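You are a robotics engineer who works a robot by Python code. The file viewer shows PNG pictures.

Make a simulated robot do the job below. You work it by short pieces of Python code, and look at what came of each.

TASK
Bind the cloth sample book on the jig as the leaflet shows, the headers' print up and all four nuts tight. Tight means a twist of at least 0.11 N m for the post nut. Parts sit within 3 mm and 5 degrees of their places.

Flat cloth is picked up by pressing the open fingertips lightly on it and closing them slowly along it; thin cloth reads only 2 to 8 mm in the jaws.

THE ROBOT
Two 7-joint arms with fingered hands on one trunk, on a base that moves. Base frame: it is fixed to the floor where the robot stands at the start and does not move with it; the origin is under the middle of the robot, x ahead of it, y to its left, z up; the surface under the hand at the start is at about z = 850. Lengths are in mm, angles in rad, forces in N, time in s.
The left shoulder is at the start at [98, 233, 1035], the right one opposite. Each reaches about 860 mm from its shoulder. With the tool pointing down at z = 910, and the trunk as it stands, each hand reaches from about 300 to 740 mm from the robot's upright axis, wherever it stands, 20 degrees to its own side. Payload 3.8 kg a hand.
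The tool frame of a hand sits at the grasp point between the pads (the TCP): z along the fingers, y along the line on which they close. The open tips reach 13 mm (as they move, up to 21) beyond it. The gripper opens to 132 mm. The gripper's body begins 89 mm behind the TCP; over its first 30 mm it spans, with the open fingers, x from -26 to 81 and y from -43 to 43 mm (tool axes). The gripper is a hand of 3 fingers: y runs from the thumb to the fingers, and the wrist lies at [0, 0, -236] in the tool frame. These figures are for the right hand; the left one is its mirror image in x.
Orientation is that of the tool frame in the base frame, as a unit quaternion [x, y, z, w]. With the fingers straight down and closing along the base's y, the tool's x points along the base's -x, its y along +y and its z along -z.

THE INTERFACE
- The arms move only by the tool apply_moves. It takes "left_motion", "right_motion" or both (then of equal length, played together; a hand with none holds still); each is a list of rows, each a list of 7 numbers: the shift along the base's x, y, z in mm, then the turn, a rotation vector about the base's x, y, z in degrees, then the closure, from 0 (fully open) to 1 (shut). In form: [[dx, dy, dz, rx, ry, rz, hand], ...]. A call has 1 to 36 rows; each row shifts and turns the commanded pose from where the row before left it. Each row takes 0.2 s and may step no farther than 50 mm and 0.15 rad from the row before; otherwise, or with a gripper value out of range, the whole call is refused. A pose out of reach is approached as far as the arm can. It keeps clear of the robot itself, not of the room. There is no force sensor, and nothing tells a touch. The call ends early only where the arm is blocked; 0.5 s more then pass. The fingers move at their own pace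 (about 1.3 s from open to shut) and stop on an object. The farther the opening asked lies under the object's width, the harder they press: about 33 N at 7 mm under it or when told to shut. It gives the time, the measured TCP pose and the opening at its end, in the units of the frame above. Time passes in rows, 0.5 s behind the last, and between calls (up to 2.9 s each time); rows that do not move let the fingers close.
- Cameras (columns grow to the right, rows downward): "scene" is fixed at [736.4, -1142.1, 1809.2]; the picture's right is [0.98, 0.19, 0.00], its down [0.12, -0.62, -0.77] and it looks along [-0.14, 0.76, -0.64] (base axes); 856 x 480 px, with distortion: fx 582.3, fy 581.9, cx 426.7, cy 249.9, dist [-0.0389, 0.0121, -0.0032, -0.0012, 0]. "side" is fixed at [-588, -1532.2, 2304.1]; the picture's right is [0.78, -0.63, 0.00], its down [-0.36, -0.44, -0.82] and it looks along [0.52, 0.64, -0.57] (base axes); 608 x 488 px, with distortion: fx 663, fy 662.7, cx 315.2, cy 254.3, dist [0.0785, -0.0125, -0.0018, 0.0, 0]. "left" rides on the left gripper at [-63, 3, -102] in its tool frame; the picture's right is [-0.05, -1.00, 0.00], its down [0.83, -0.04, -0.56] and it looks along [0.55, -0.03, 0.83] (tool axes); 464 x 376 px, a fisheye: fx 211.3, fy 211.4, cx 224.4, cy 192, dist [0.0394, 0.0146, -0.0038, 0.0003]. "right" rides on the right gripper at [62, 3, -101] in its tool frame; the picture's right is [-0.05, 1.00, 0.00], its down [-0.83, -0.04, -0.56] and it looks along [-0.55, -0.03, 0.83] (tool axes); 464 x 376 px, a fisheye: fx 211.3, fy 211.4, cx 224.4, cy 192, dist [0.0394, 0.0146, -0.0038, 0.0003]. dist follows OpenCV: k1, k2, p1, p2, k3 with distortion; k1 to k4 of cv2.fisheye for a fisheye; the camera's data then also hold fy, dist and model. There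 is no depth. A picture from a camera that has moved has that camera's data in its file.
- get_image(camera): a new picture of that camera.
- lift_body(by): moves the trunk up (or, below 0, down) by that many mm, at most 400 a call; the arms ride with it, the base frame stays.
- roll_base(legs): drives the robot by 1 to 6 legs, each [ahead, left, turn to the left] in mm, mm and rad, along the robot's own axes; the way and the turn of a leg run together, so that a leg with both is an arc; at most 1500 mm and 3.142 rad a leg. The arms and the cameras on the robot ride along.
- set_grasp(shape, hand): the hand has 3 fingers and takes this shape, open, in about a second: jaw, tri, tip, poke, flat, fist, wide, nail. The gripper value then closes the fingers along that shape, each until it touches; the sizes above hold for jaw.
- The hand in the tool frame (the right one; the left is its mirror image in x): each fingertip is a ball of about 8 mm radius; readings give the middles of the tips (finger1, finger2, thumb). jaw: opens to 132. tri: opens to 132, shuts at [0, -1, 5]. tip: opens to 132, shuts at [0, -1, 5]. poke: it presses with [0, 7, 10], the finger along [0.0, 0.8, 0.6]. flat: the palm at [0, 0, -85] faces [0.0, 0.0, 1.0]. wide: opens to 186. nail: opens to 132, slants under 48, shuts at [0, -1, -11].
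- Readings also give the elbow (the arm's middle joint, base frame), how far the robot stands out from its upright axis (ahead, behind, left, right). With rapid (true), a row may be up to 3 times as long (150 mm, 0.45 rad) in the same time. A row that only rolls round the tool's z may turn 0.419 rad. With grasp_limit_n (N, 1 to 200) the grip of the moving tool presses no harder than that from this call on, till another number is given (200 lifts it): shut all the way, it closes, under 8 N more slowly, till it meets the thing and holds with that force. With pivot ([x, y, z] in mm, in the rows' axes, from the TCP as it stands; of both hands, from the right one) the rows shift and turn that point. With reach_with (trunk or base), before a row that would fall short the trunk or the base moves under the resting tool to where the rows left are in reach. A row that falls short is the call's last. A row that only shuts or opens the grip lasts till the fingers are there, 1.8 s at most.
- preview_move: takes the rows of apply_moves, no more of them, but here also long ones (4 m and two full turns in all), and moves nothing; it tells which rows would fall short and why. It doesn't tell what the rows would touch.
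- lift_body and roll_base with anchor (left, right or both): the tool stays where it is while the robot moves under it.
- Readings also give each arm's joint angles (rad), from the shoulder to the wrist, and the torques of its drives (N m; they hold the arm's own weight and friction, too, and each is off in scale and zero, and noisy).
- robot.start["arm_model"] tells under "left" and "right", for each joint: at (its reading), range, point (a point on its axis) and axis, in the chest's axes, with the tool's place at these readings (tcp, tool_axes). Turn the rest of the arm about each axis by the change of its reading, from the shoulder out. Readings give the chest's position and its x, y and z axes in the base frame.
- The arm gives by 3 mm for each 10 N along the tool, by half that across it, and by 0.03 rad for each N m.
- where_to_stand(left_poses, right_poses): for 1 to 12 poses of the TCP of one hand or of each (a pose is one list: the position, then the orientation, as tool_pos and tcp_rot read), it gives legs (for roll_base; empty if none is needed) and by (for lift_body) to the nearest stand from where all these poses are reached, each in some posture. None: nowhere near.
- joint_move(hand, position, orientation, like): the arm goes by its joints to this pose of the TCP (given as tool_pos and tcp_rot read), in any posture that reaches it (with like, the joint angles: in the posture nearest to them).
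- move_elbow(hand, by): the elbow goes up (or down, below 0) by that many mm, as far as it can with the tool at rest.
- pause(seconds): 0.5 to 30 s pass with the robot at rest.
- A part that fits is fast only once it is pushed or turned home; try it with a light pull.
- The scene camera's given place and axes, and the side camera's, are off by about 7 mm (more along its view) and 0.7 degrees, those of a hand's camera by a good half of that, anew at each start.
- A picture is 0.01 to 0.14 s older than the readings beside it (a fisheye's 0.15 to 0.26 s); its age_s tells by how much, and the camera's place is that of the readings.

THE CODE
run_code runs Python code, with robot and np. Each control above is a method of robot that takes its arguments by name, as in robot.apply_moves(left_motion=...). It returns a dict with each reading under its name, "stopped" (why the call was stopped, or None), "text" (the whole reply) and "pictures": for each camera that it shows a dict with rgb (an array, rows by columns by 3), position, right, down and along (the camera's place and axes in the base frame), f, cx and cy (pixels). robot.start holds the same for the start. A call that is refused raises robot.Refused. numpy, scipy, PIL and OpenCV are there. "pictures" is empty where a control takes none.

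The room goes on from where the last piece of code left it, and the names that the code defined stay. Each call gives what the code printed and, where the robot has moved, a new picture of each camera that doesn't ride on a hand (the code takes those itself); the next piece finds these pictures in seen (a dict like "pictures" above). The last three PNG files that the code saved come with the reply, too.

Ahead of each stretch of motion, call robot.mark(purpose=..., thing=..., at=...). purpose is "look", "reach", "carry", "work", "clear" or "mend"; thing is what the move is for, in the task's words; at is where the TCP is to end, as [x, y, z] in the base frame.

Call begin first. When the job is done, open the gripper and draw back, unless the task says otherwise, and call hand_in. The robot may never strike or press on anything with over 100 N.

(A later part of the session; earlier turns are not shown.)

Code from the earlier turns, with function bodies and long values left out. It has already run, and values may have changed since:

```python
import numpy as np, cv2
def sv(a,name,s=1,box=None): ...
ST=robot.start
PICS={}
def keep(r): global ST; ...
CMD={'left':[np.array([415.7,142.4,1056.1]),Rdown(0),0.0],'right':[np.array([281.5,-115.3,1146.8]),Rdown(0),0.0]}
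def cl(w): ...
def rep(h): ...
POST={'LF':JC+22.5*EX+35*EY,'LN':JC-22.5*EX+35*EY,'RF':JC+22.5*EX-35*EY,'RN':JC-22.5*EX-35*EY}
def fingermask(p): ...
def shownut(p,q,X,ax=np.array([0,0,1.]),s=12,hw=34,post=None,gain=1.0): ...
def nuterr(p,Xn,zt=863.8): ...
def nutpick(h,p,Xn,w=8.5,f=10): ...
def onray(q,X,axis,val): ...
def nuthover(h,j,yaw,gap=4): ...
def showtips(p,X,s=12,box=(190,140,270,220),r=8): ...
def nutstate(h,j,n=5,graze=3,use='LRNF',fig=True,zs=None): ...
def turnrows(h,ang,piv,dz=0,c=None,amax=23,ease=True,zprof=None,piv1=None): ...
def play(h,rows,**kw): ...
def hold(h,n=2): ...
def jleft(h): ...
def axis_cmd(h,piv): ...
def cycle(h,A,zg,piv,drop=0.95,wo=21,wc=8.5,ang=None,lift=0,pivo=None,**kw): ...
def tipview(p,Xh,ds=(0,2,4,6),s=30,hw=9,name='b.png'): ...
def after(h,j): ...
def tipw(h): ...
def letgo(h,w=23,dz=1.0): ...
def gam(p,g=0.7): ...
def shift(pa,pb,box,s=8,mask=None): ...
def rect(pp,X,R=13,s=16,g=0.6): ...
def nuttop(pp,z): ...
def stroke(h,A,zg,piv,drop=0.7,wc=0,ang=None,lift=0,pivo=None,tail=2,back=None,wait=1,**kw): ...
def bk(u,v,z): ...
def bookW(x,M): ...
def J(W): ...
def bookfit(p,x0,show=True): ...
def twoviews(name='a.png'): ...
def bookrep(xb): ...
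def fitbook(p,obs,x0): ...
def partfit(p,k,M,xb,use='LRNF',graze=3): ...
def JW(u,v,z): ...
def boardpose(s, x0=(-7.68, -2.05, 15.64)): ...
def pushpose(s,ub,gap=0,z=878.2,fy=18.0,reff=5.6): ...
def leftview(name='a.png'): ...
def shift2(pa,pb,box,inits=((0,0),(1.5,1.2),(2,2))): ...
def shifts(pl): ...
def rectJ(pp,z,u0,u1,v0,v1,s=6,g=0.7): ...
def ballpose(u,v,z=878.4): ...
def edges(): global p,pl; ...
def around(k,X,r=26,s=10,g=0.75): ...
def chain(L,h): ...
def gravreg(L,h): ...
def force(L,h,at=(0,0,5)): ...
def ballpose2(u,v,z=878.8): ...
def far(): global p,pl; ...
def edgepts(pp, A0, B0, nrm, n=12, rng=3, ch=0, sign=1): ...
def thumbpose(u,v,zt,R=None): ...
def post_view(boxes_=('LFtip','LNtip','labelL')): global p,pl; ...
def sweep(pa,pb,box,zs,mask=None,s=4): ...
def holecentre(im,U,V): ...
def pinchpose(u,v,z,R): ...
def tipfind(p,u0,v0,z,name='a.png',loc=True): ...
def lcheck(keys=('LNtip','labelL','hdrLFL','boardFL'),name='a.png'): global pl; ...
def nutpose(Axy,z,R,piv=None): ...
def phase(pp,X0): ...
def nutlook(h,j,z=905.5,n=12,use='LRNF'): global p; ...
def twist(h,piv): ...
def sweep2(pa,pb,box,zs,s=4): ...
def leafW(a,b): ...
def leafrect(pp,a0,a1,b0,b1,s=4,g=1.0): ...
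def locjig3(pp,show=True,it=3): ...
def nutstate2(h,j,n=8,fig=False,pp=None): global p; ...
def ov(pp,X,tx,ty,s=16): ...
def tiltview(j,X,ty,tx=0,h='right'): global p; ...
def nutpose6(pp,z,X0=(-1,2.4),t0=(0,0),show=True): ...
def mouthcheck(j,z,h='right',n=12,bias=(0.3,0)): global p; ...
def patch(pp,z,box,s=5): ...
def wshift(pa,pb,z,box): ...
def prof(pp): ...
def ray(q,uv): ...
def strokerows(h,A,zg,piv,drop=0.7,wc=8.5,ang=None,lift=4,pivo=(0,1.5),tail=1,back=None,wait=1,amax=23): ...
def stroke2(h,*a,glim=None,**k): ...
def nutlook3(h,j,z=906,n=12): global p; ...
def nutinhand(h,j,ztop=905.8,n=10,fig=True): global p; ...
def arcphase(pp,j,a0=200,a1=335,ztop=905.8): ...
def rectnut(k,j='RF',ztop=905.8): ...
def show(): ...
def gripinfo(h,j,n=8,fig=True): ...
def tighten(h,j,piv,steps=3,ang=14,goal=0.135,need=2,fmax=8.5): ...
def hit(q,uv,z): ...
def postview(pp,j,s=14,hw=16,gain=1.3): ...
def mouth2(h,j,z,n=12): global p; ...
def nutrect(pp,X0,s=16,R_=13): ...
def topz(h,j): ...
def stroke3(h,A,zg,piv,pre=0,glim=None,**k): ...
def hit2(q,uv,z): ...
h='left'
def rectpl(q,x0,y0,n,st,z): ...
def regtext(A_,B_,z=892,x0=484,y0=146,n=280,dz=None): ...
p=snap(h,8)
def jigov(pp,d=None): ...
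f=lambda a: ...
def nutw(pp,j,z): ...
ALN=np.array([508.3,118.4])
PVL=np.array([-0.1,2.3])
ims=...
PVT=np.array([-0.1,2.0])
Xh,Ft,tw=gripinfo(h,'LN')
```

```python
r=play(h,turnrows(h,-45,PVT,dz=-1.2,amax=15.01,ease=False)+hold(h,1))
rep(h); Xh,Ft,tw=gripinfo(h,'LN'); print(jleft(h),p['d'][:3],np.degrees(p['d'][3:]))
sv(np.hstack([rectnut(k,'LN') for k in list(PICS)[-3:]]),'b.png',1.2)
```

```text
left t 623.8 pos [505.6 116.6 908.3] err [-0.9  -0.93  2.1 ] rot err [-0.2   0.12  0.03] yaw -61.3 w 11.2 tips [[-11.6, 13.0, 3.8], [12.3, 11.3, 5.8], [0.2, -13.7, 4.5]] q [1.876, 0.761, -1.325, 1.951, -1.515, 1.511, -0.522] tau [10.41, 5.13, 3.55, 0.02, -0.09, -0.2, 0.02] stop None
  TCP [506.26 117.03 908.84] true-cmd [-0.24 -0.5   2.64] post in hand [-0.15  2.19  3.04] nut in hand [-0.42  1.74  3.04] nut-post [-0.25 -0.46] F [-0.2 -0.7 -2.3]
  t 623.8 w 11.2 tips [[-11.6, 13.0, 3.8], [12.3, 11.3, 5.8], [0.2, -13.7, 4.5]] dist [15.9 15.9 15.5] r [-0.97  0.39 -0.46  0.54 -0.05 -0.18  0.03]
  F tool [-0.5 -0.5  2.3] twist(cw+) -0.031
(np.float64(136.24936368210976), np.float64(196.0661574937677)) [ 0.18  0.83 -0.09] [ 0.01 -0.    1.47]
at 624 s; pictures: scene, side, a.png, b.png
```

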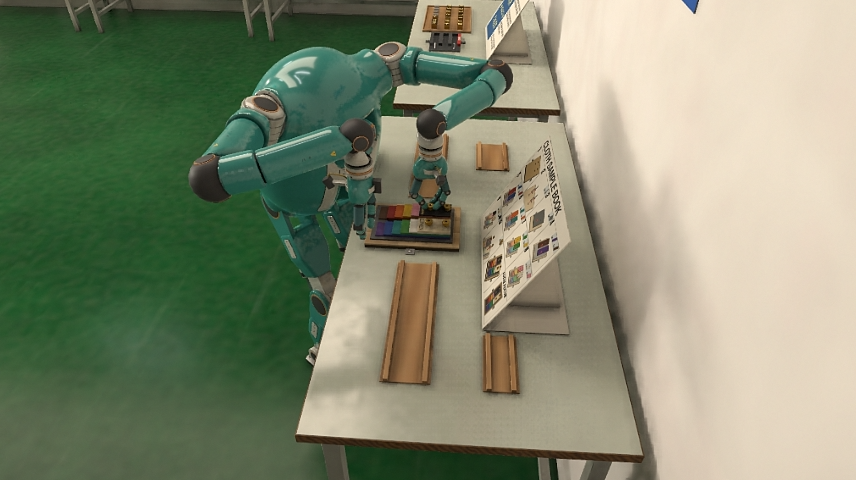

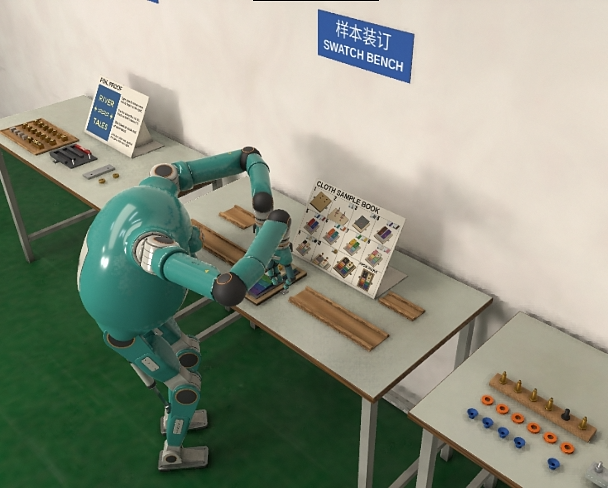

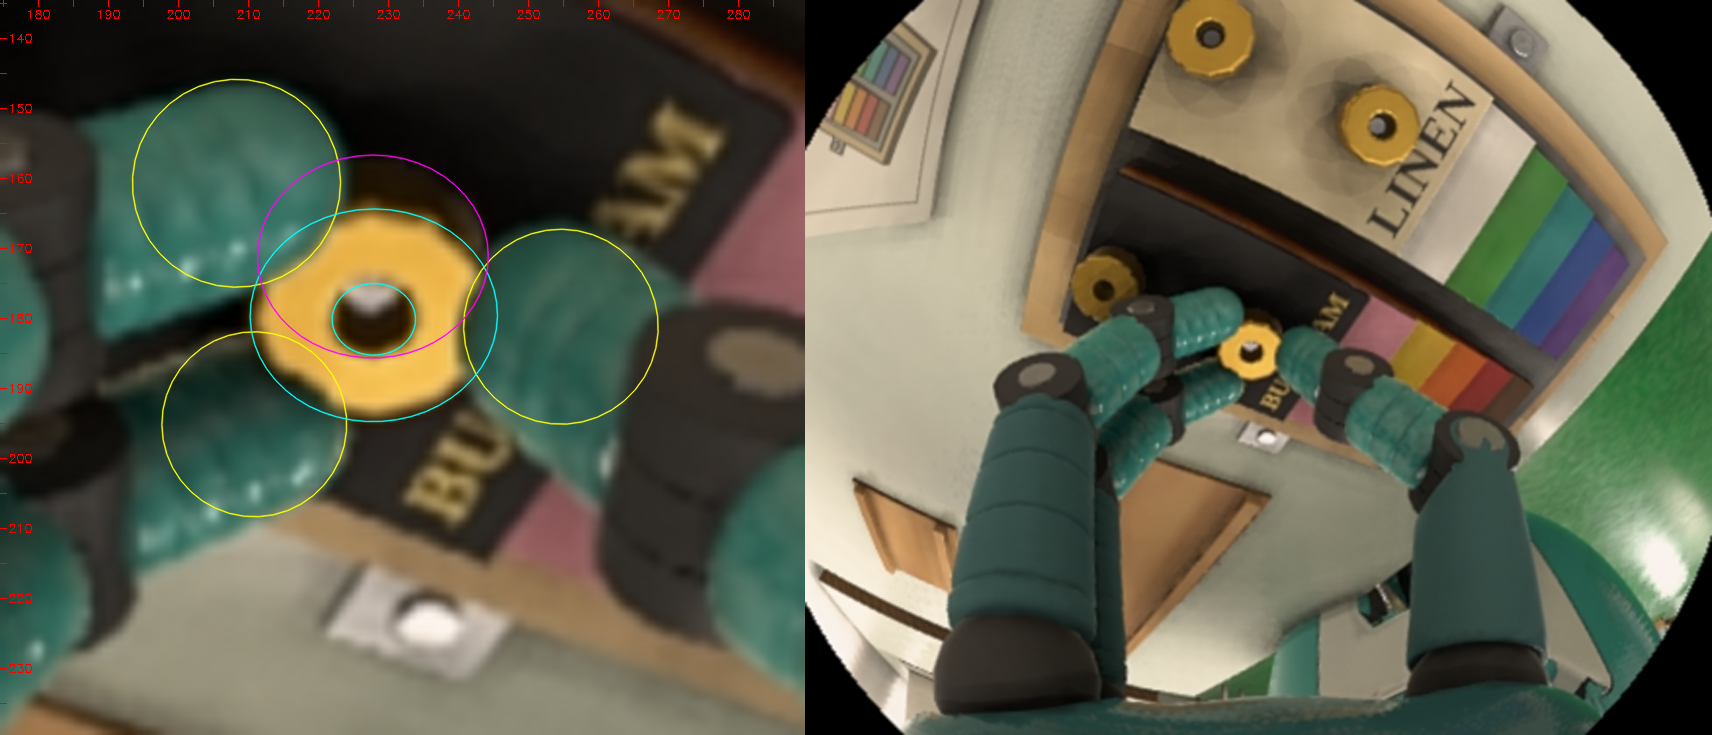

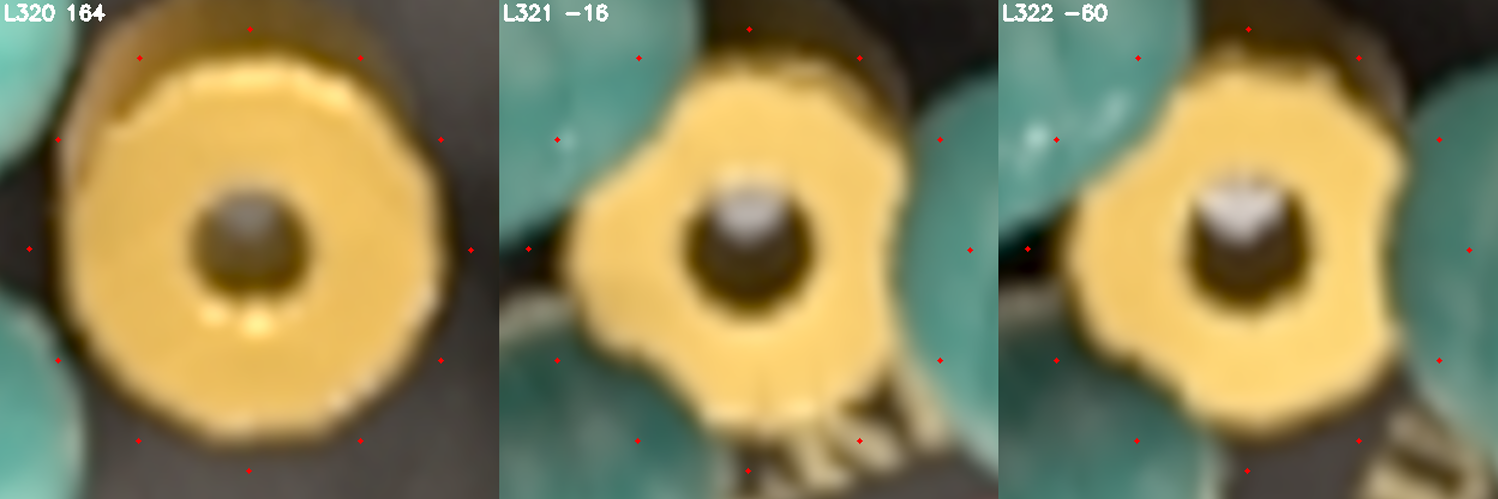

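```python
ims=[]
for k in ('L299','L300','L302','L304','L321','L322'):
    q=PICS[k]; a=q['rgb'][140:215,190:265]; ims.append(cv2.resize((255*(a/255.)**0.75).astype(np.uint8),None,fx=8,fy=8,interpolation=cv2.INTER_CUBIC))
sv(np.vstack([np.hstack(ims[:3]),np.hstack(ims[3:])]),'a.png')
```

```text
at 624 s; pictures: a.png
```

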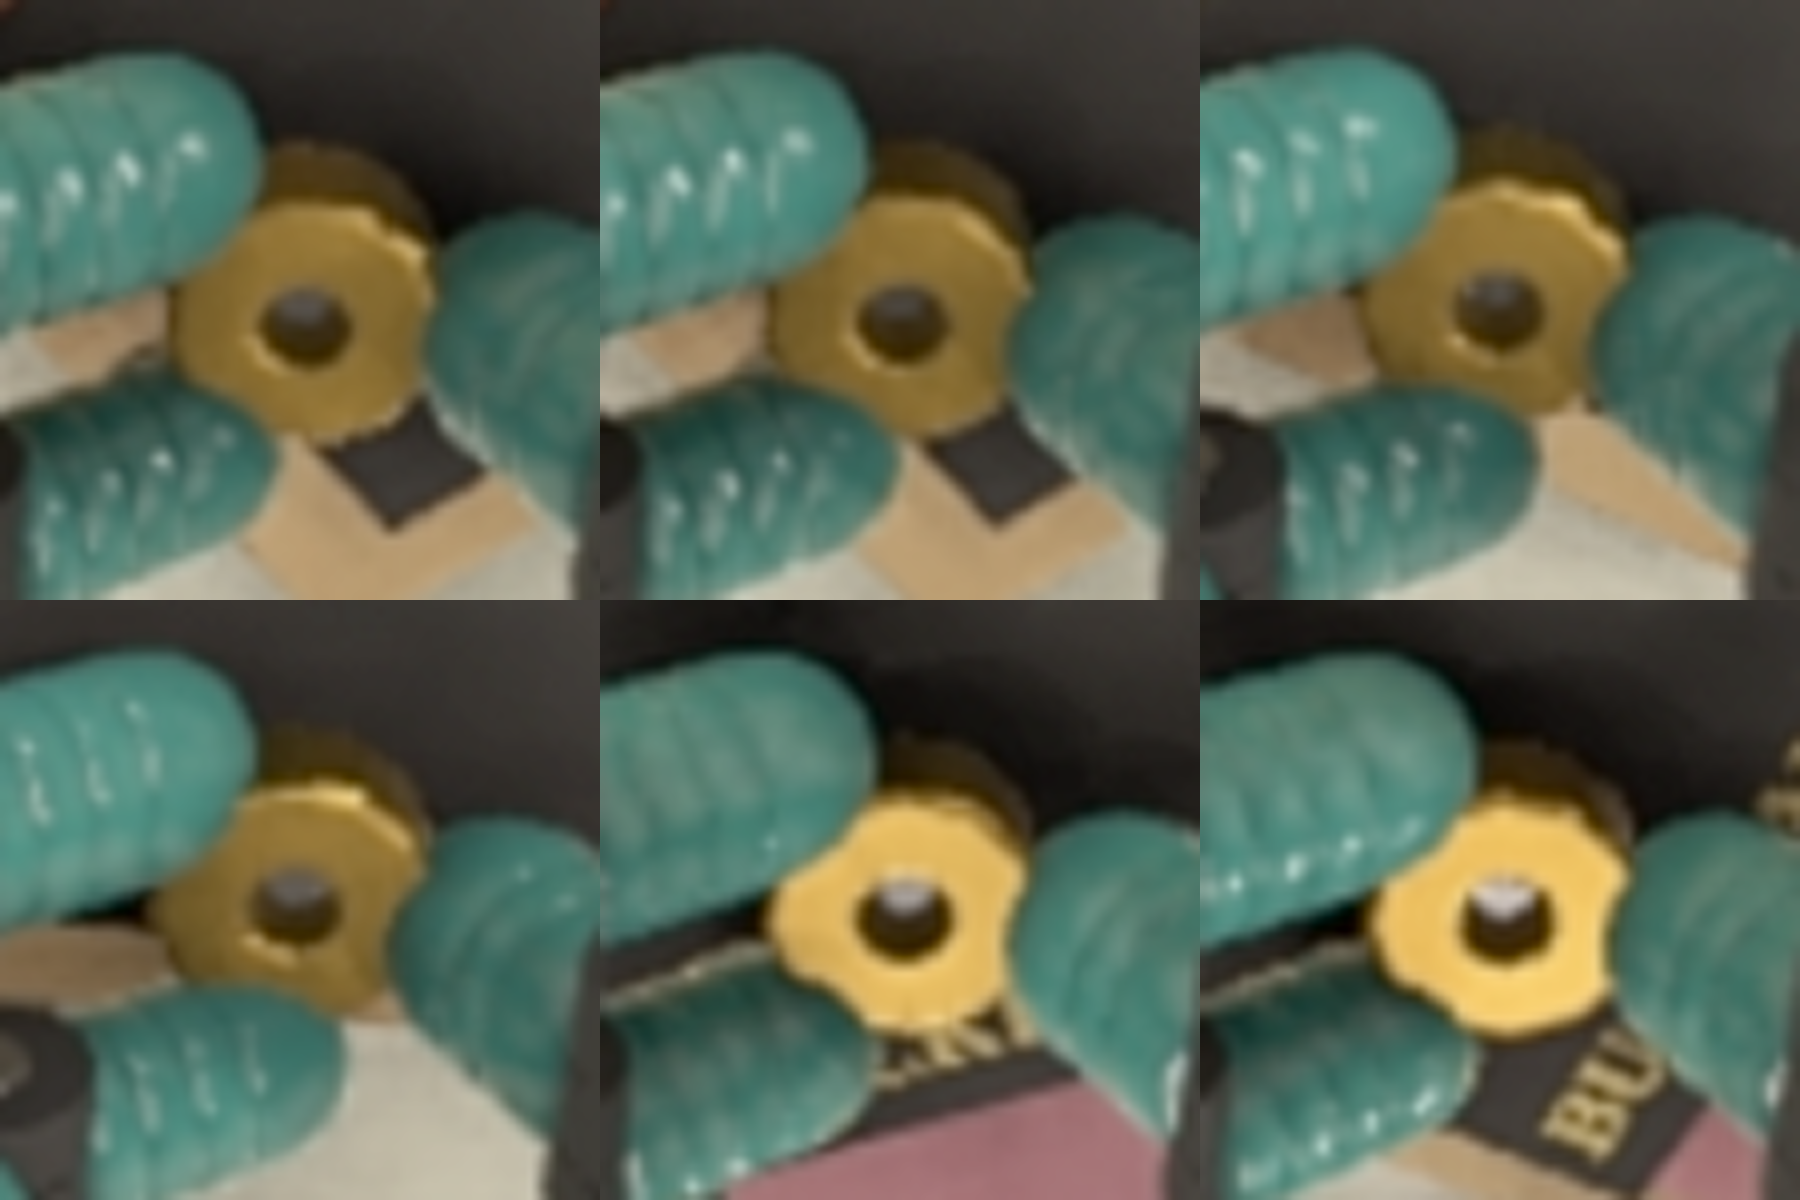

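```python
PVT=np.array([-0.3,1.8])
r=play(h,turnrows(h,-45,PVT,dz=-0.7,amax=15.01,ease=False)+hold(h,1))
rep(h); Xh,Ft,tw=gripinfo(h,'LN'); print(jleft(h),p['d'][:3],np.degrees(p['d'][3:]))
sv(np.hstack([rectnut(k,'LN') for k in list(PICS)[-3:]]),'b.png',1.2)
```

```text
left t 624.8 pos [506.1 118.2 908.6] err [-0.48 -0.72  3.1 ] rot err [-0.    0.    0.11] yaw -106.3 w 11.2 tips [[-11.6, 13.0, 3.8], [12.3, 11.3, 5.8], [0.2, -13.7, 4.5]] q [1.857, 0.757, -1.316, 1.951, -1.525, 1.52, -1.307] tau [10.77, 5.24, 3.5, -0.06, -0.03, -0.17, -0.04] stop None
  TCP [506.6  118.59 908.6 ] true-cmd [ 0.03 -0.34  3.1 ] post in hand [-0.12  1.71  2.81] nut in hand [-0.74  1.86  2.81] nut-post [-0.03 -0.64] F [-0.3 -0.4 -2.4]
  t 624.8 w 11.2 tips [[-11.6, 13.0, 3.8], [12.3, 11.3, 5.8], [0.2, -13.7, 4.5]] dist [15.6 16.1 15.6] r [-1.1   0.35 -0.51  0.32  0.02 -0.13 -0.03]
  F tool [-0.5 -0.2  2.4] twist(cw+) 0.029
(np.float64(91.27217676434014), np.float64(241.04334441153733)) [ 0.92  0.65 -0.07] [-0.   -0.06  0.12]
at 625 s; pictures: scene, side, a.png, b.png
```

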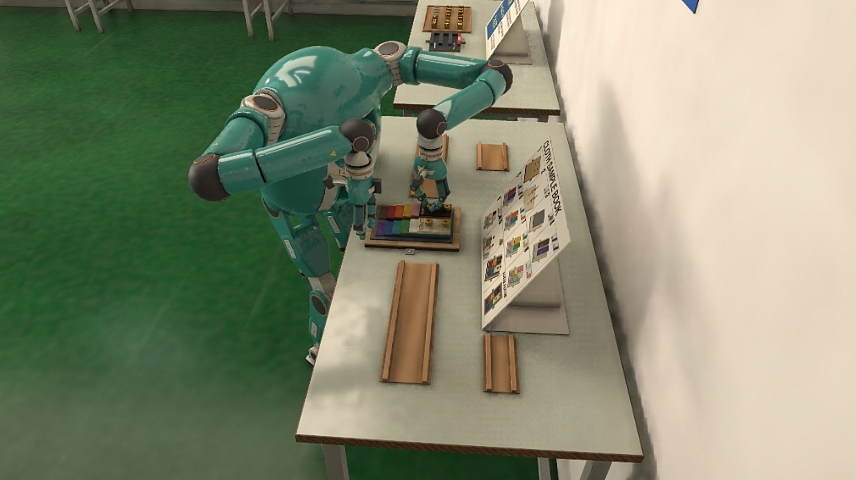

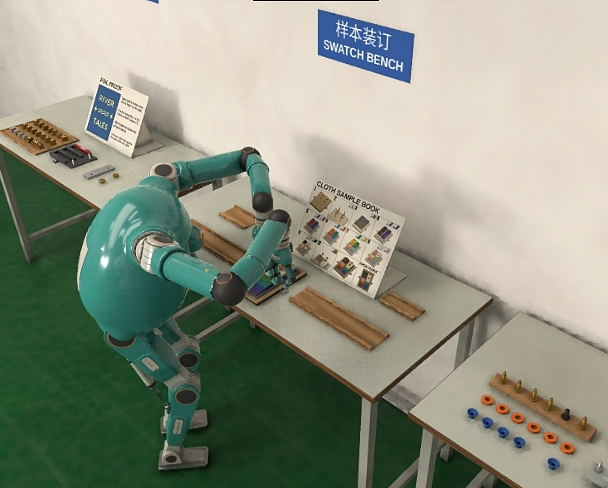

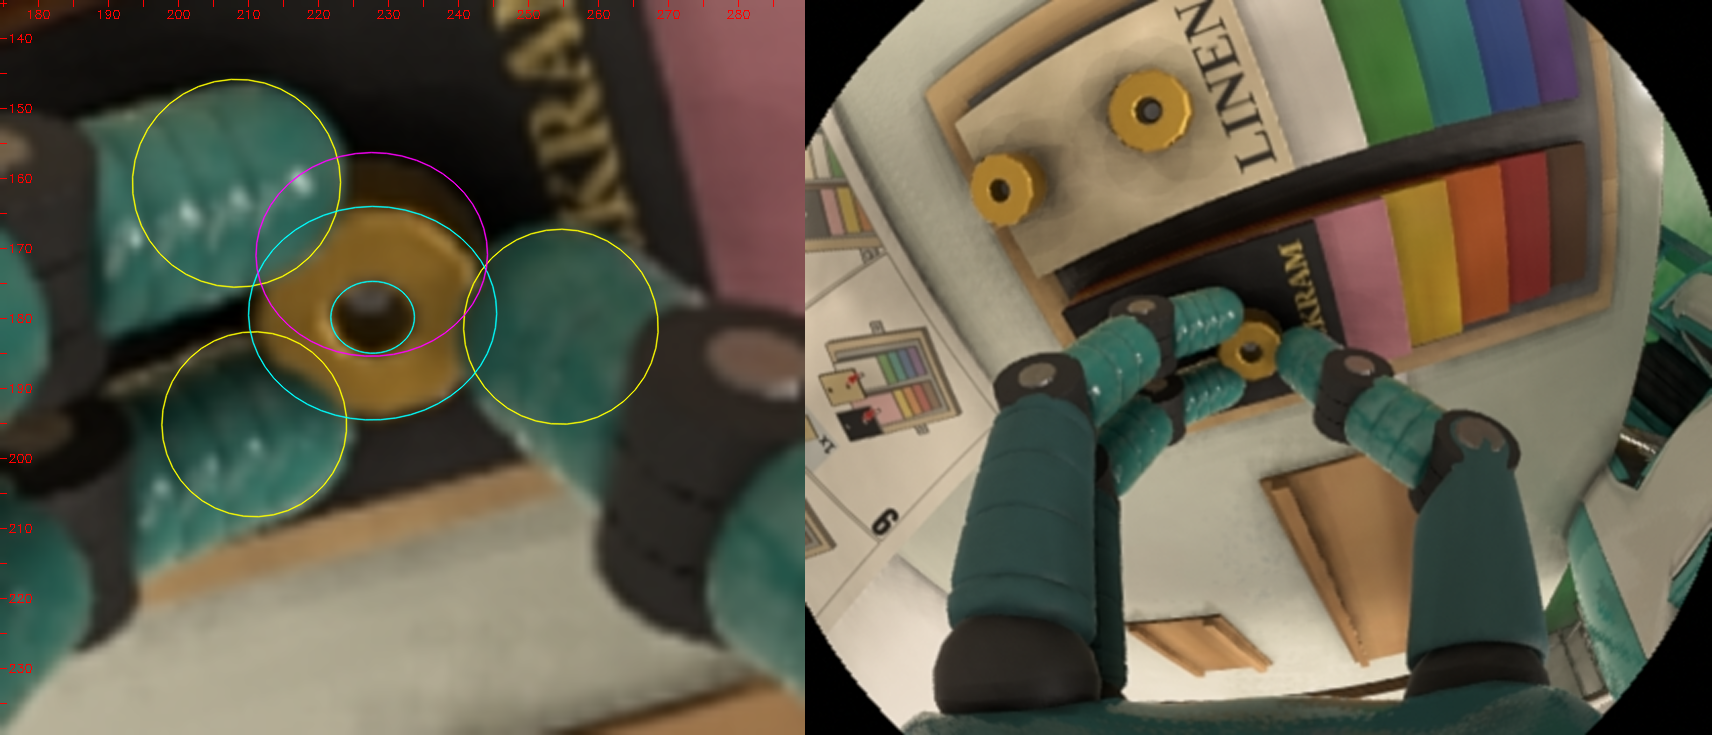

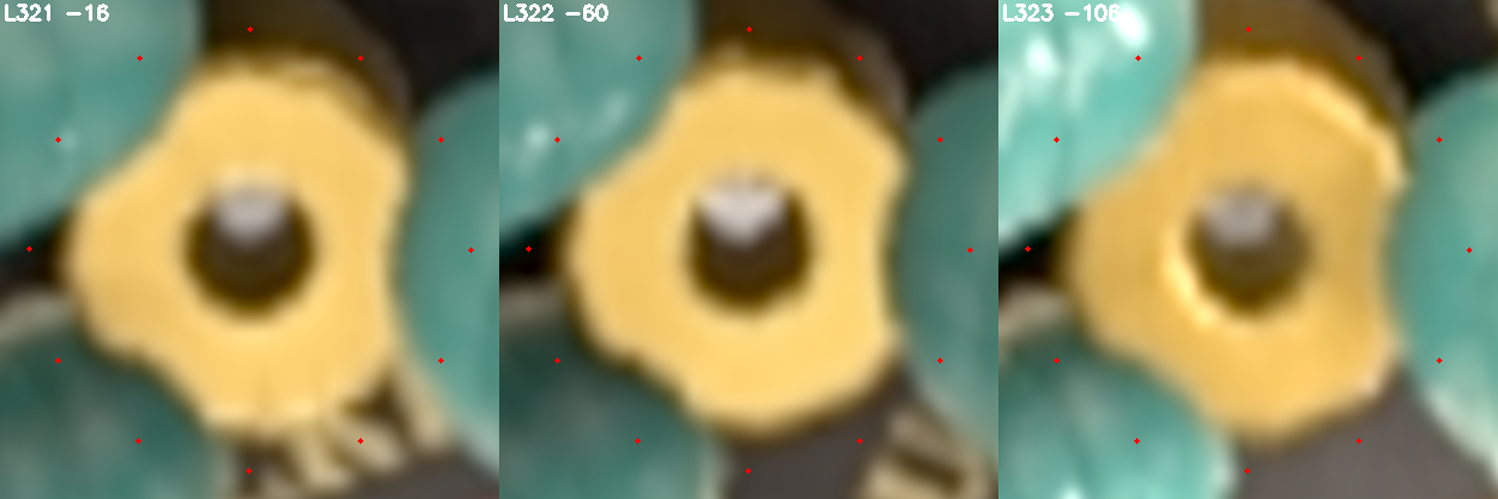

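```python
r=play(h,turnrows(h,-30,PVT,dz=-0.1,amax=15.01,ease=False)+hold(h,1))
rep(h); Xh,Ft,tw=gripinfo(h,'LN'); print(jleft(h),p['d'][:3],np.degrees(p['d'][3:]))
sv(np.hstack([rectnut(k,'LN') for k in list(PICS)[-3:]]),'b.png',1.2)
```

```text
left t 625.6 pos [507.5 119.1 908.2] err [ 0.3  -0.54  2.8 ] rot err [-0.21 -0.09  0.16] yaw -136.2 w 11.1 tips [[-11.5, 13.0, 4.5], [12.0, 9.9, 5.6], [0.2, -13.7, 4.5]] q [1.845, 0.759, -1.302, 1.957, -1.536, 1.532, -1.829] tau [9.83, 4.6, 3.34, -0.63, -0.01, -0.23, -0.25] stop None
  TCP [506.82 119.66 908.17] true-cmd [-0.38  0.02  2.77] post in hand [-0.28  2.16  2.38] nut in hand [-0.85  2.09  2.38] nut-post [-0.43 -0.37] F [-0.5 -0.6 -4.6]
  t 625.6 w 11.1 tips [[-11.5, 13.0, 4.5], [12.0, 9.9, 5.6], [0.2, -13.7, 4.5]] dist [15.2 15.  15.8] r [-2.2  -0.58 -0.87 -0.33  0.04 -0.18 -0.25]
  F tool [-0.8  0.1  4.6] twist(cw+) 0.248
(np.float64(61.363779858511165), np.float64(270.9517413173663)) [ 0.17  0.95 -0.39] [ 0.01 -0.01  3.77]
at 626 s; pictures: scene, side, a.png, b.png
```

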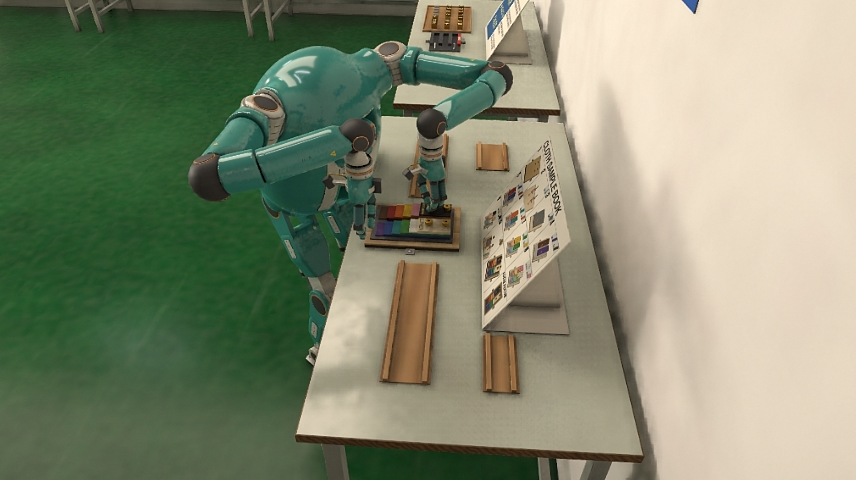

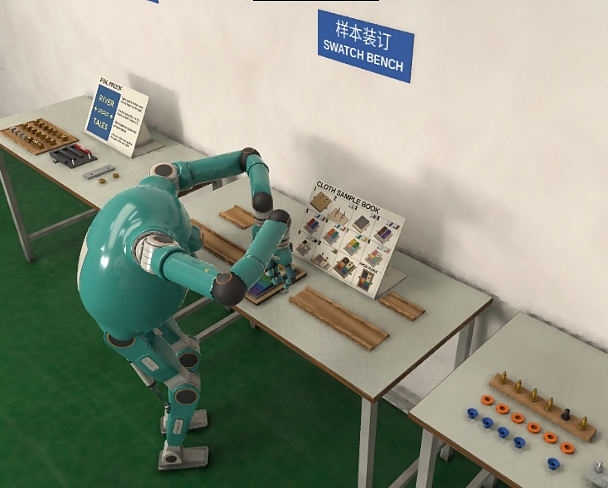

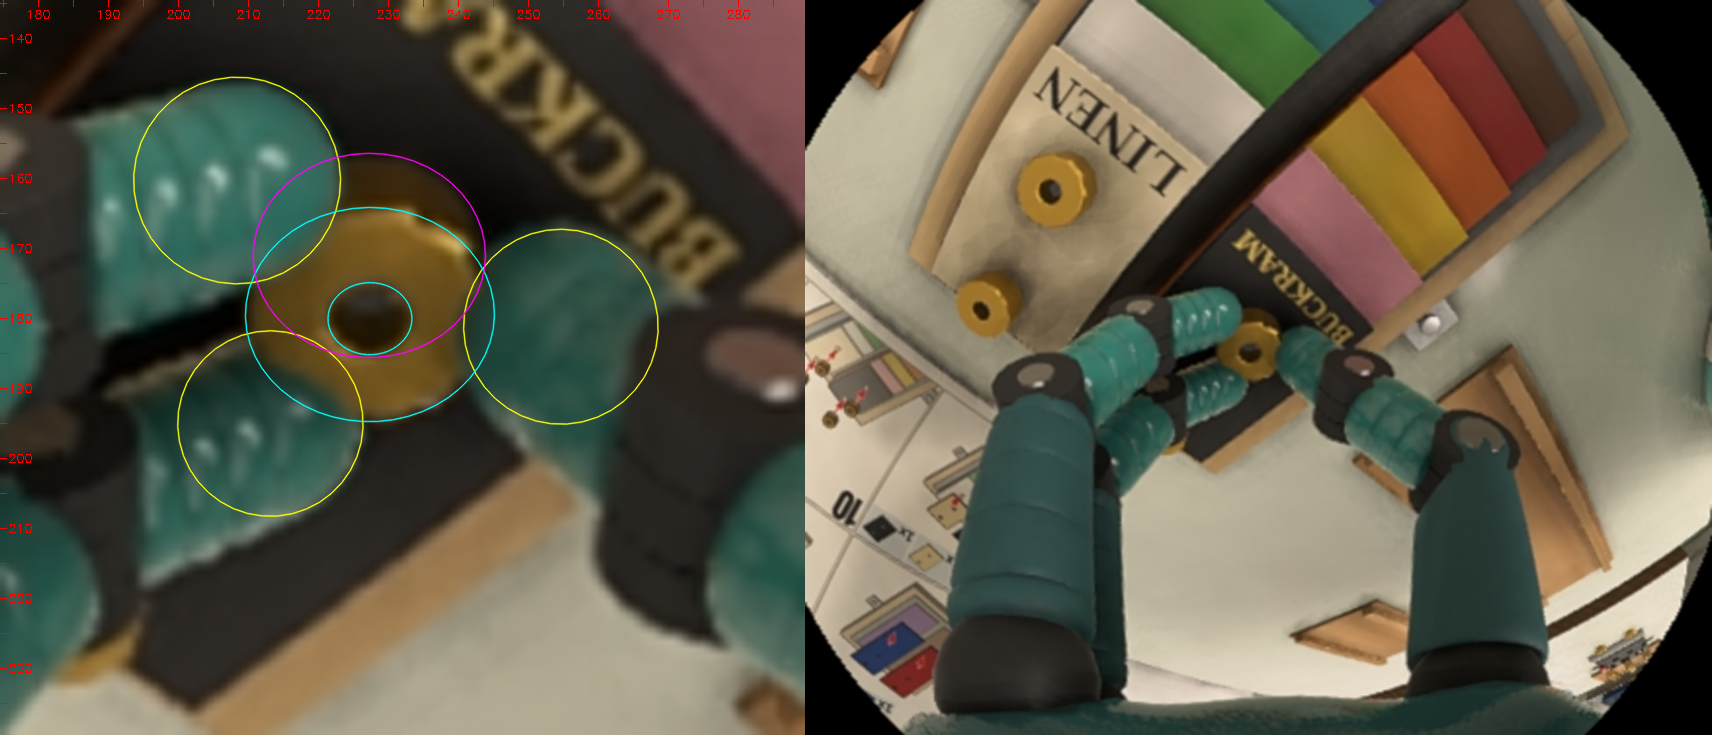

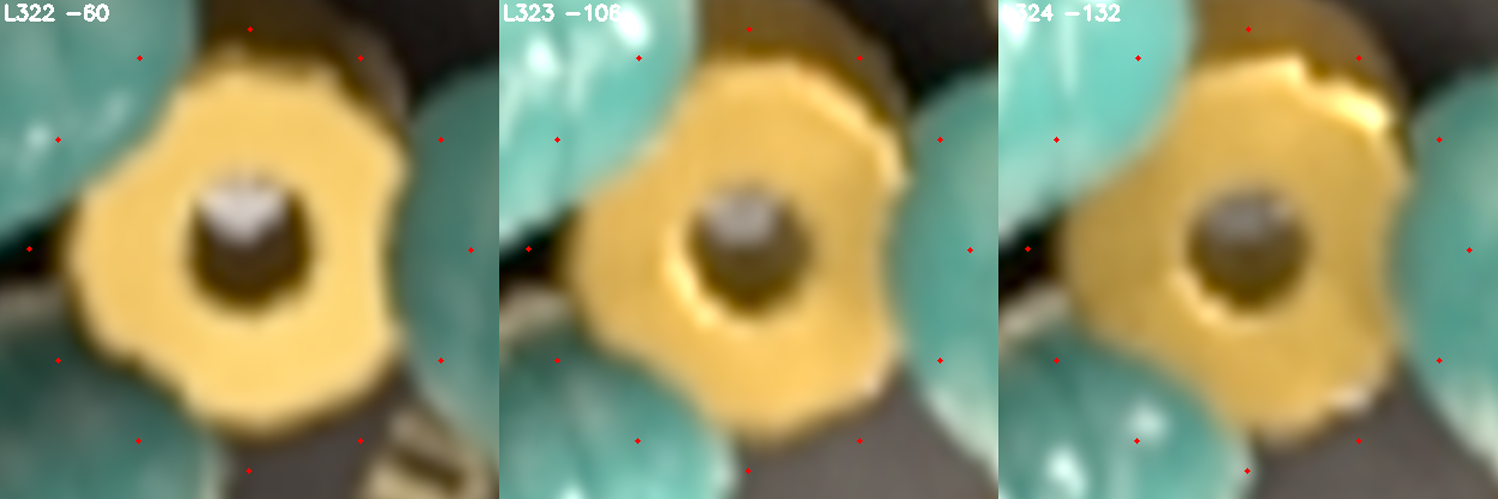

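```python
robot.mark(purpose='work',thing='last post nut: twist it tight',at=[508,118,908])
cg2=float(cl(4.5))
r=play(h,[[0,0,0,0,0,0,cg2]]*3,grasp_limit_n=21)
Xh,Ft,tw=gripinfo(h,'LN')
if np.linalg.norm(Ft[:2])<5: tighten(h,'LN',(-0.6,2.0),steps=4,ang=12,goal=0.165,need=3,fmax=7.5)
print(jleft(h))
```

```text
TCP [507.15 119.81 907.74] true-cmd [-0.05  0.17  2.34] post in hand [-0.49  2.05  1.94] nut in hand [-0.93  2.4   1.94] nut-post [-0.07 -0.56] F [-0.7 -0.7 -2.8]
  t 626.4 w 12.1 tips [[-11.5, 13.4, 3.8], [12.3, 9.5, 4.3], [-0.2, -12.7, 3.3]] dist [15.3 15.  15.1] r [-1.34 -0.78 -0.37  0.12  0.05 -0.22 -0.1 ]
  F tool [-1.   0.   2.8] twist(cw+) 0.098
  TCP [507.76 119.46 908.2 ] true-cmd [ 0.16 -0.34  2.8 ] post in hand [-0.44  1.48  2.39] nut in hand [-0.78  2.36  2.39] nut-post [ 0.22 -0.91] F [-1.1  0.5 -1.8]
  t 627.2 w 12.1 tips [[-11.5, 13.4, 3.8], [12.3, 9.5, 4.3], [-0.2, -12.7, 3.3]] dist [15.4 14.9 15.1] r [-0.64 -1.32 -0.7   0.02  0.29 -0.03 -0.28]
  F tool [-0.7 -1.   1.8] twist(cw+) 0.278
  TCP [507.89 119.89 907.97] true-cmd [-0.15  0.03  2.57] post in hand [-0.41  1.9   2.16] nut in hand [-0.91  2.27  2.16] nut-post [-0.32 -0.54] F [ 0.3 -1.8 -1.7]
  t 627.9 w 12.5 tips [[-11.5, 13.4, 3.8], [12.3, 9.5, 4.3], [-0.2, -12.7, 3.3]] dist [15.4 15.1 15. ] r [-0.5  -1.58  0.15 -0.69 -0.3  -0.29 -0.29]
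  F tool [-0.3  1.8  1.7] twist(cw+) 0.291
  TCP [508.34 119.55 907.86] true-cmd [-0.13 -0.29  2.46] post in hand [-0.41  1.53  2.05] nut in hand [-1.03  2.24  2.05] nut-post [-0.49 -0.81] F [-1.8 -1.3 -2.3]
  t 628.6 w 12.6 tips [[-11.5, 13.4, 3.8], [12.2, 9.4, 3.5], [-0.2, -12.7, 3.3]] dist [15.3 15.  15. ] r [-0.49 -2.54 -0.37  0.31  0.18 -0.45 -0.35]
  F tool [-2.   1.   2.3] twist(cw+) 0.347
[np.float64(0.278), np.float64(0.291), np.float64(0.347)]
(np.float64(25.5539176628347), np.float64(306.76160351304276))
at 629 s; pictures: scene, side, a.png, b.png
```

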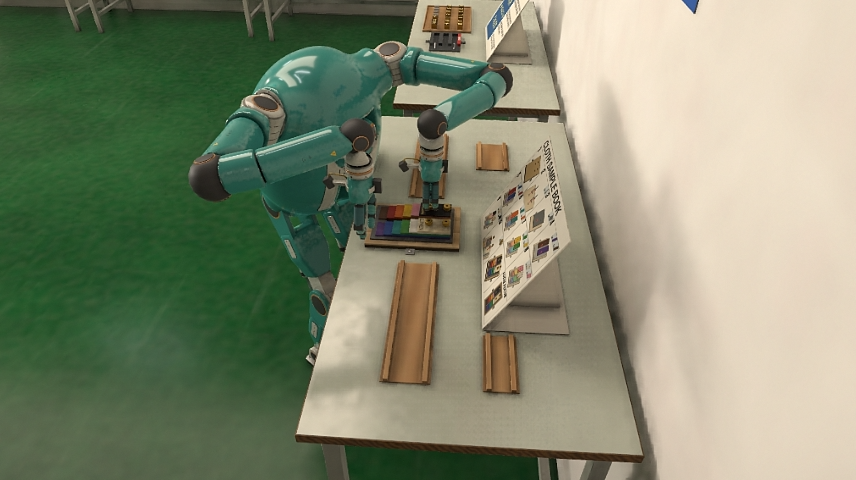

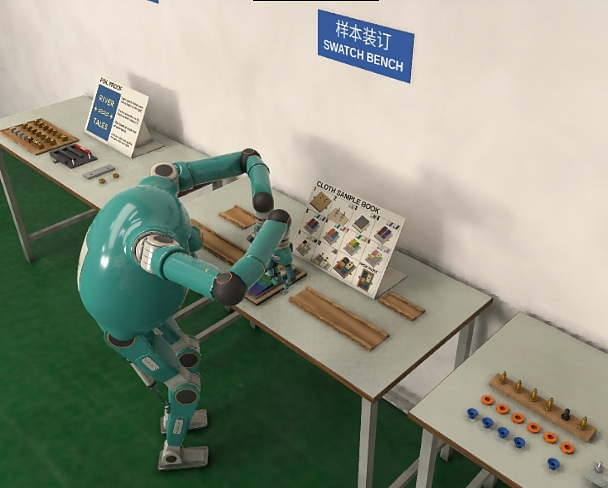

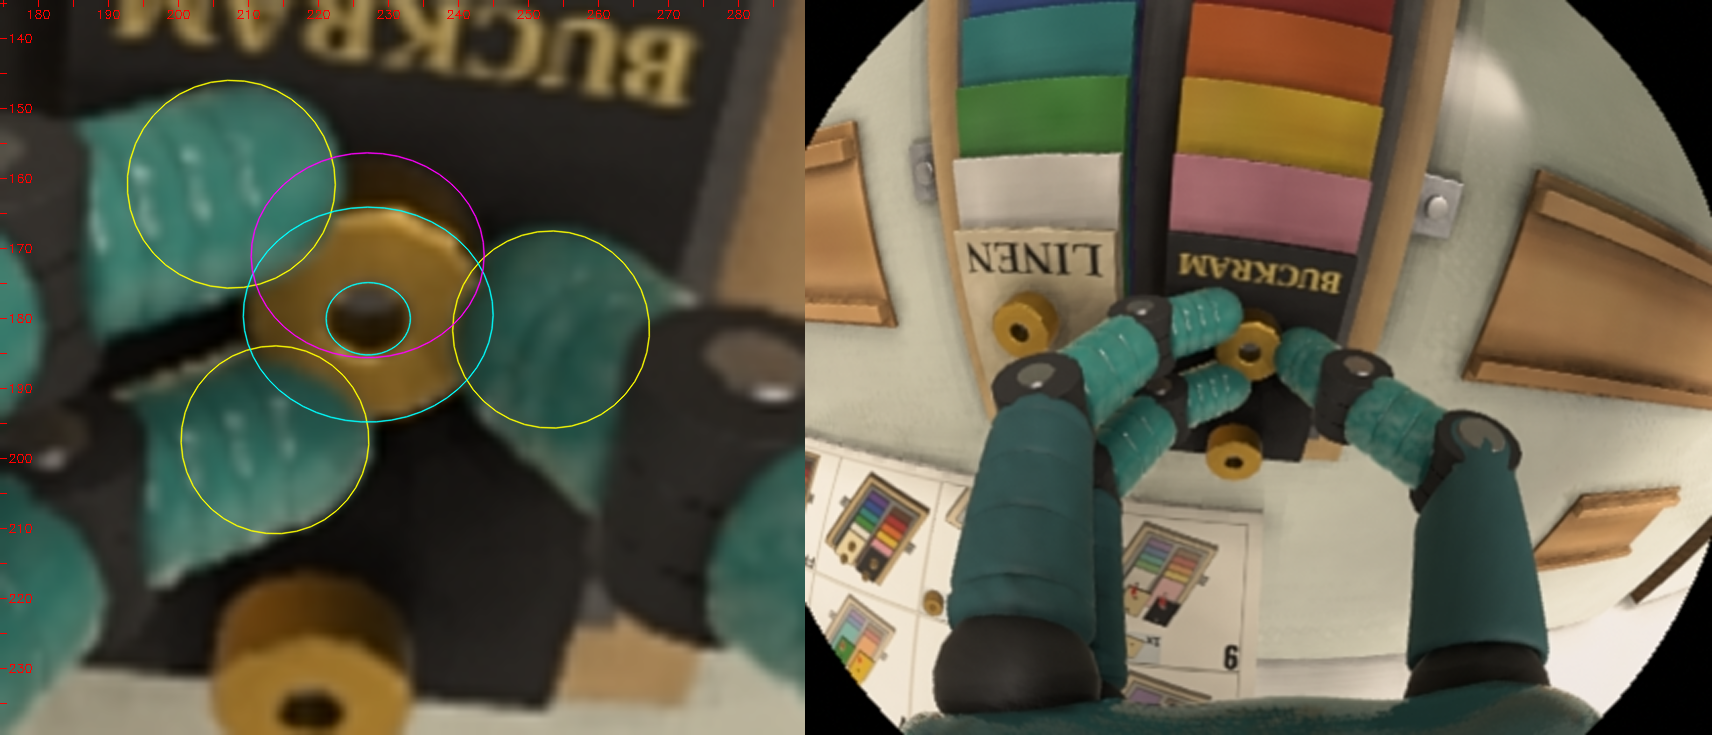

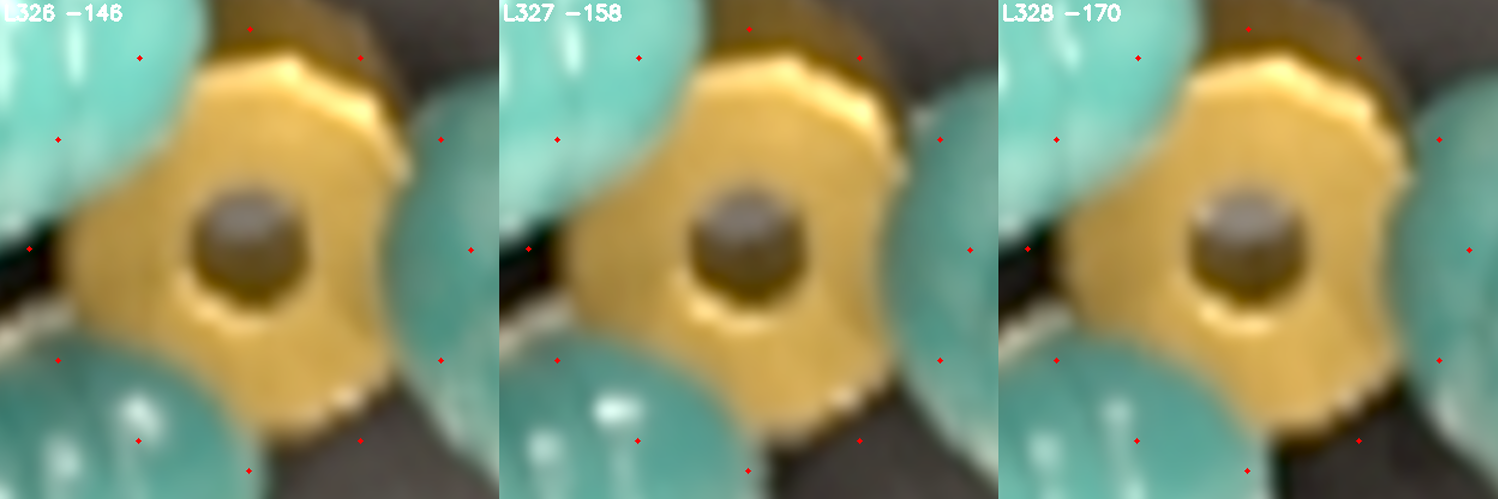

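```python
r=keep(robot.pause(seconds=0.5))
Xh,Ft,tw=gripinfo(h,'LN'); print(p['d'][:3],np.degrees(p['d'][3:]))
sv(np.hstack([rectnut(k,'LN') for k in list(PICS)[-4:]]),'b.png',1.1)
```

```text
TCP [508.75 119.79 907.86] true-cmd [ 0.28 -0.05  2.46] post in hand [-0.79  1.71  2.05] nut in hand [-1.35  2.26  2.06] nut-post [-0.47 -0.63] F [-1.9 -0.7 -2.3]
  t 629.1 w 11.7 tips [[-11.5, 13.4, 3.8], [12.2, 9.4, 3.5], [-0.2, -12.7, 3.3]] dist [15.1 15.3 15. ] r [-1.05 -2.24 -0.22  0.94  0.28 -0.35 -0.18]
  F tool [-2.   0.4  2.3] twist(cw+) 0.176
[-0.09  0.91 -0.04] [ 0.01  0.01 -0.05]
at 629 s; pictures: scene, side, a.png, b.png
```

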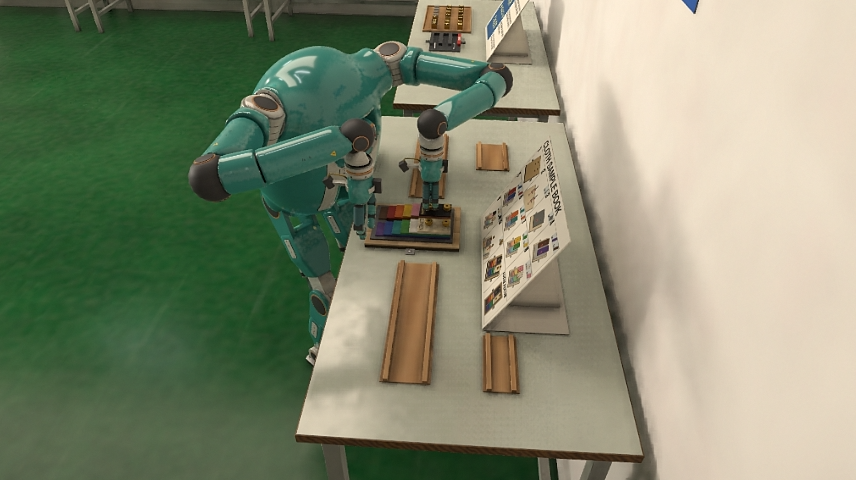

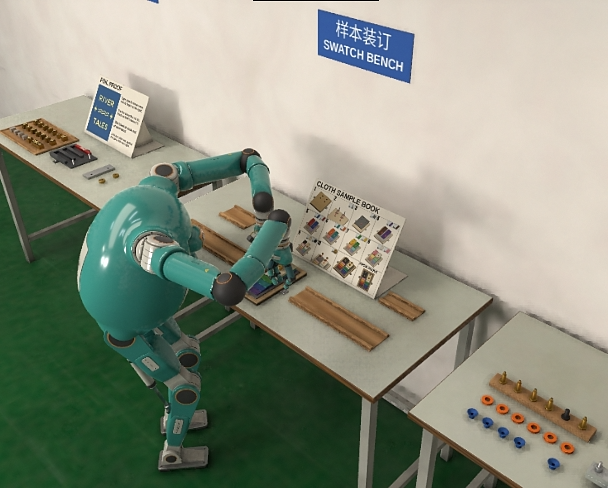

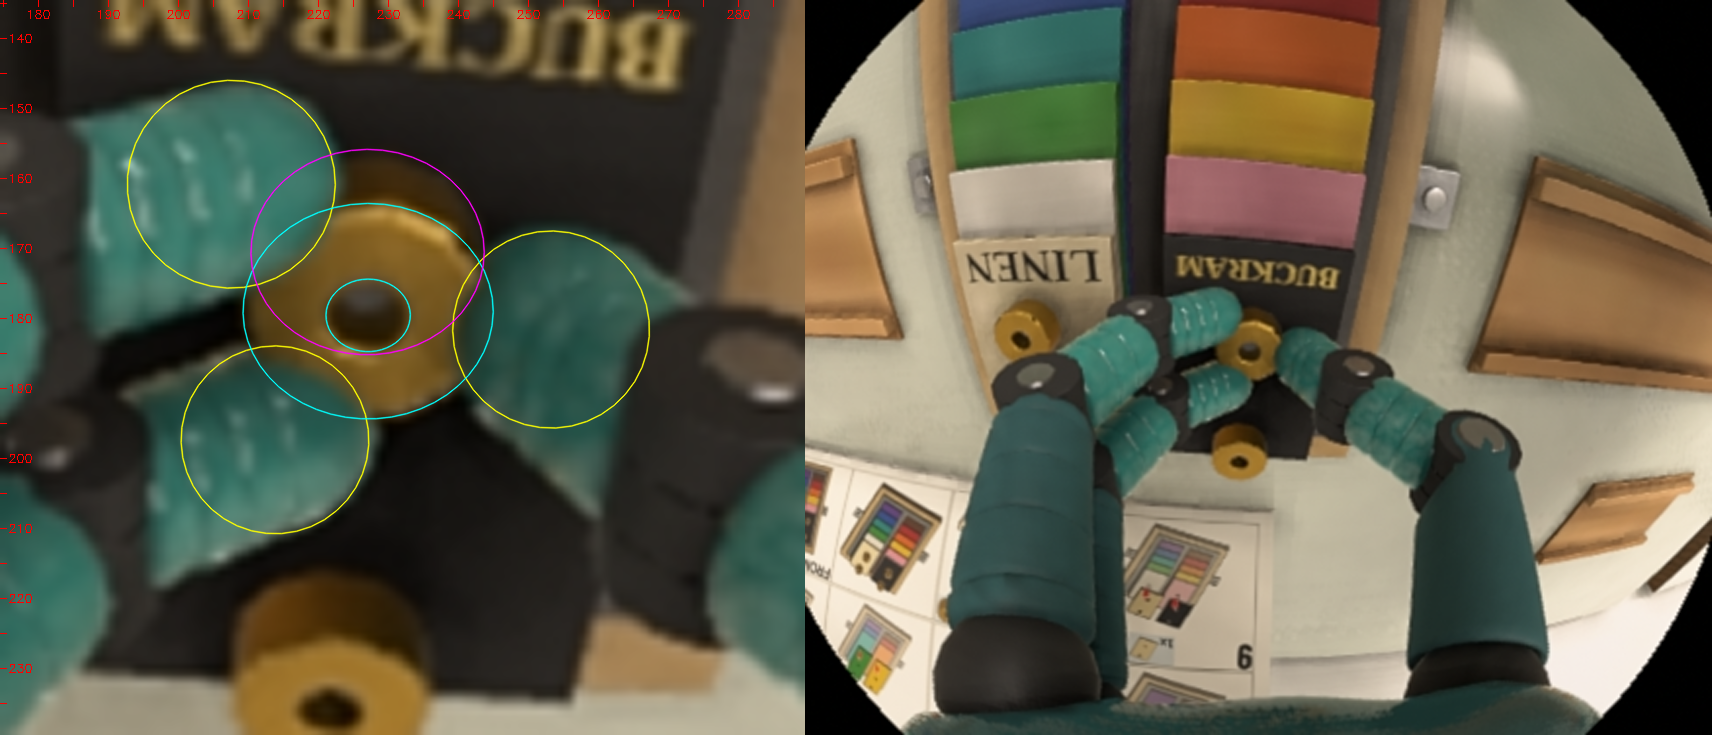

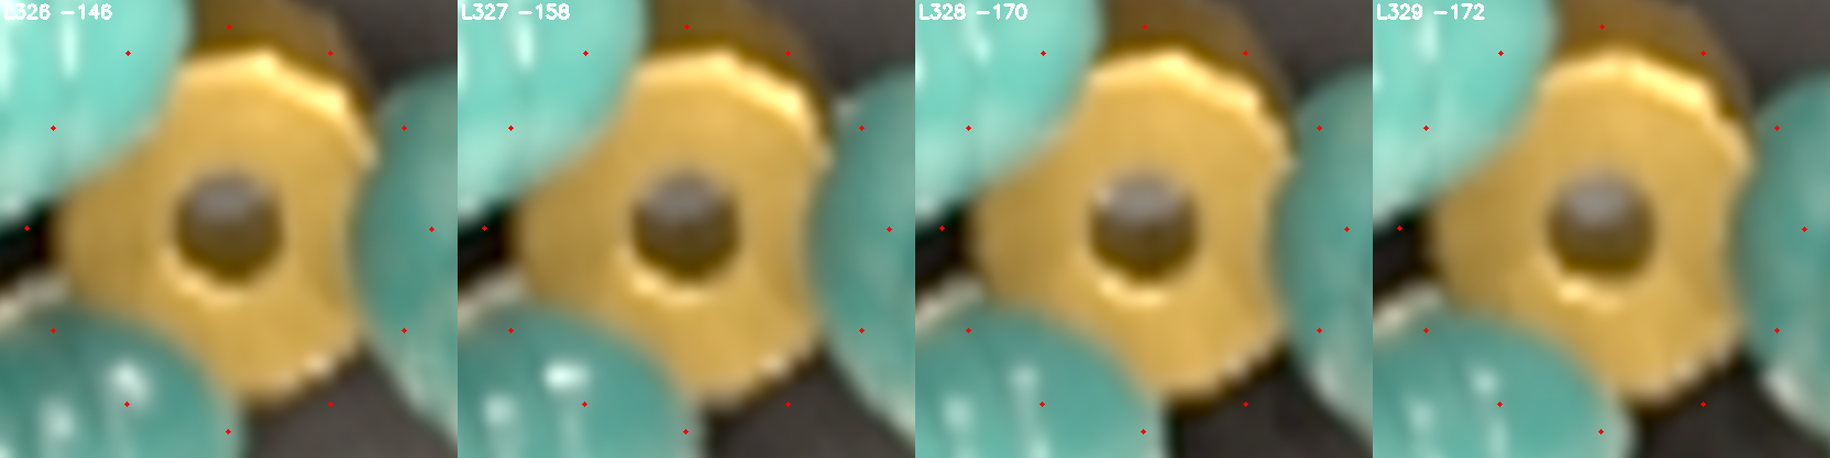

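```python
r=play(h,turnrows(h,-10,np.array([-0.7,2.0]),amax=5.01,ease=False)+hold(h,2))
Xh,Ft,tw=gripinfo(h,'LN'); print(p['d'][:3],np.degrees(p['d'][3:]),jleft(h))
sv(np.hstack([rectnut(k,'LN') for k in list(PICS)[-4:]]),'b.png',1.1)
```

```text
TCP [510.24 119.29 907.29] true-cmd [ 1.42 -0.45  1.89] post in hand [-1.98  1.36  1.49] nut in hand [-2.97  1.81  1.49] nut-post [-1.01 -0.42] F [-5.2  0.4 -5. ]
  t 630.0 w 11.6 tips [[-12.0, 13.8, 5.9], [12.3, 5.1, 2.9], [-0.2, -12.7, 3.3]] dist [15.  15.6 14.8] r [-1.96 -4.09 -1.5   1.92  1.09 -0.53 -0.2 ]
  F tool [-5.2 -0.2  5. ] twist(cw+) 0.190
[ 0.14  0.16 -0.89] [0.   0.01 0.07] (np.float64(15.183381570966823), np.float64(317.13213960491066))
at 630 s; pictures: scene, side, a.png, b.png
```

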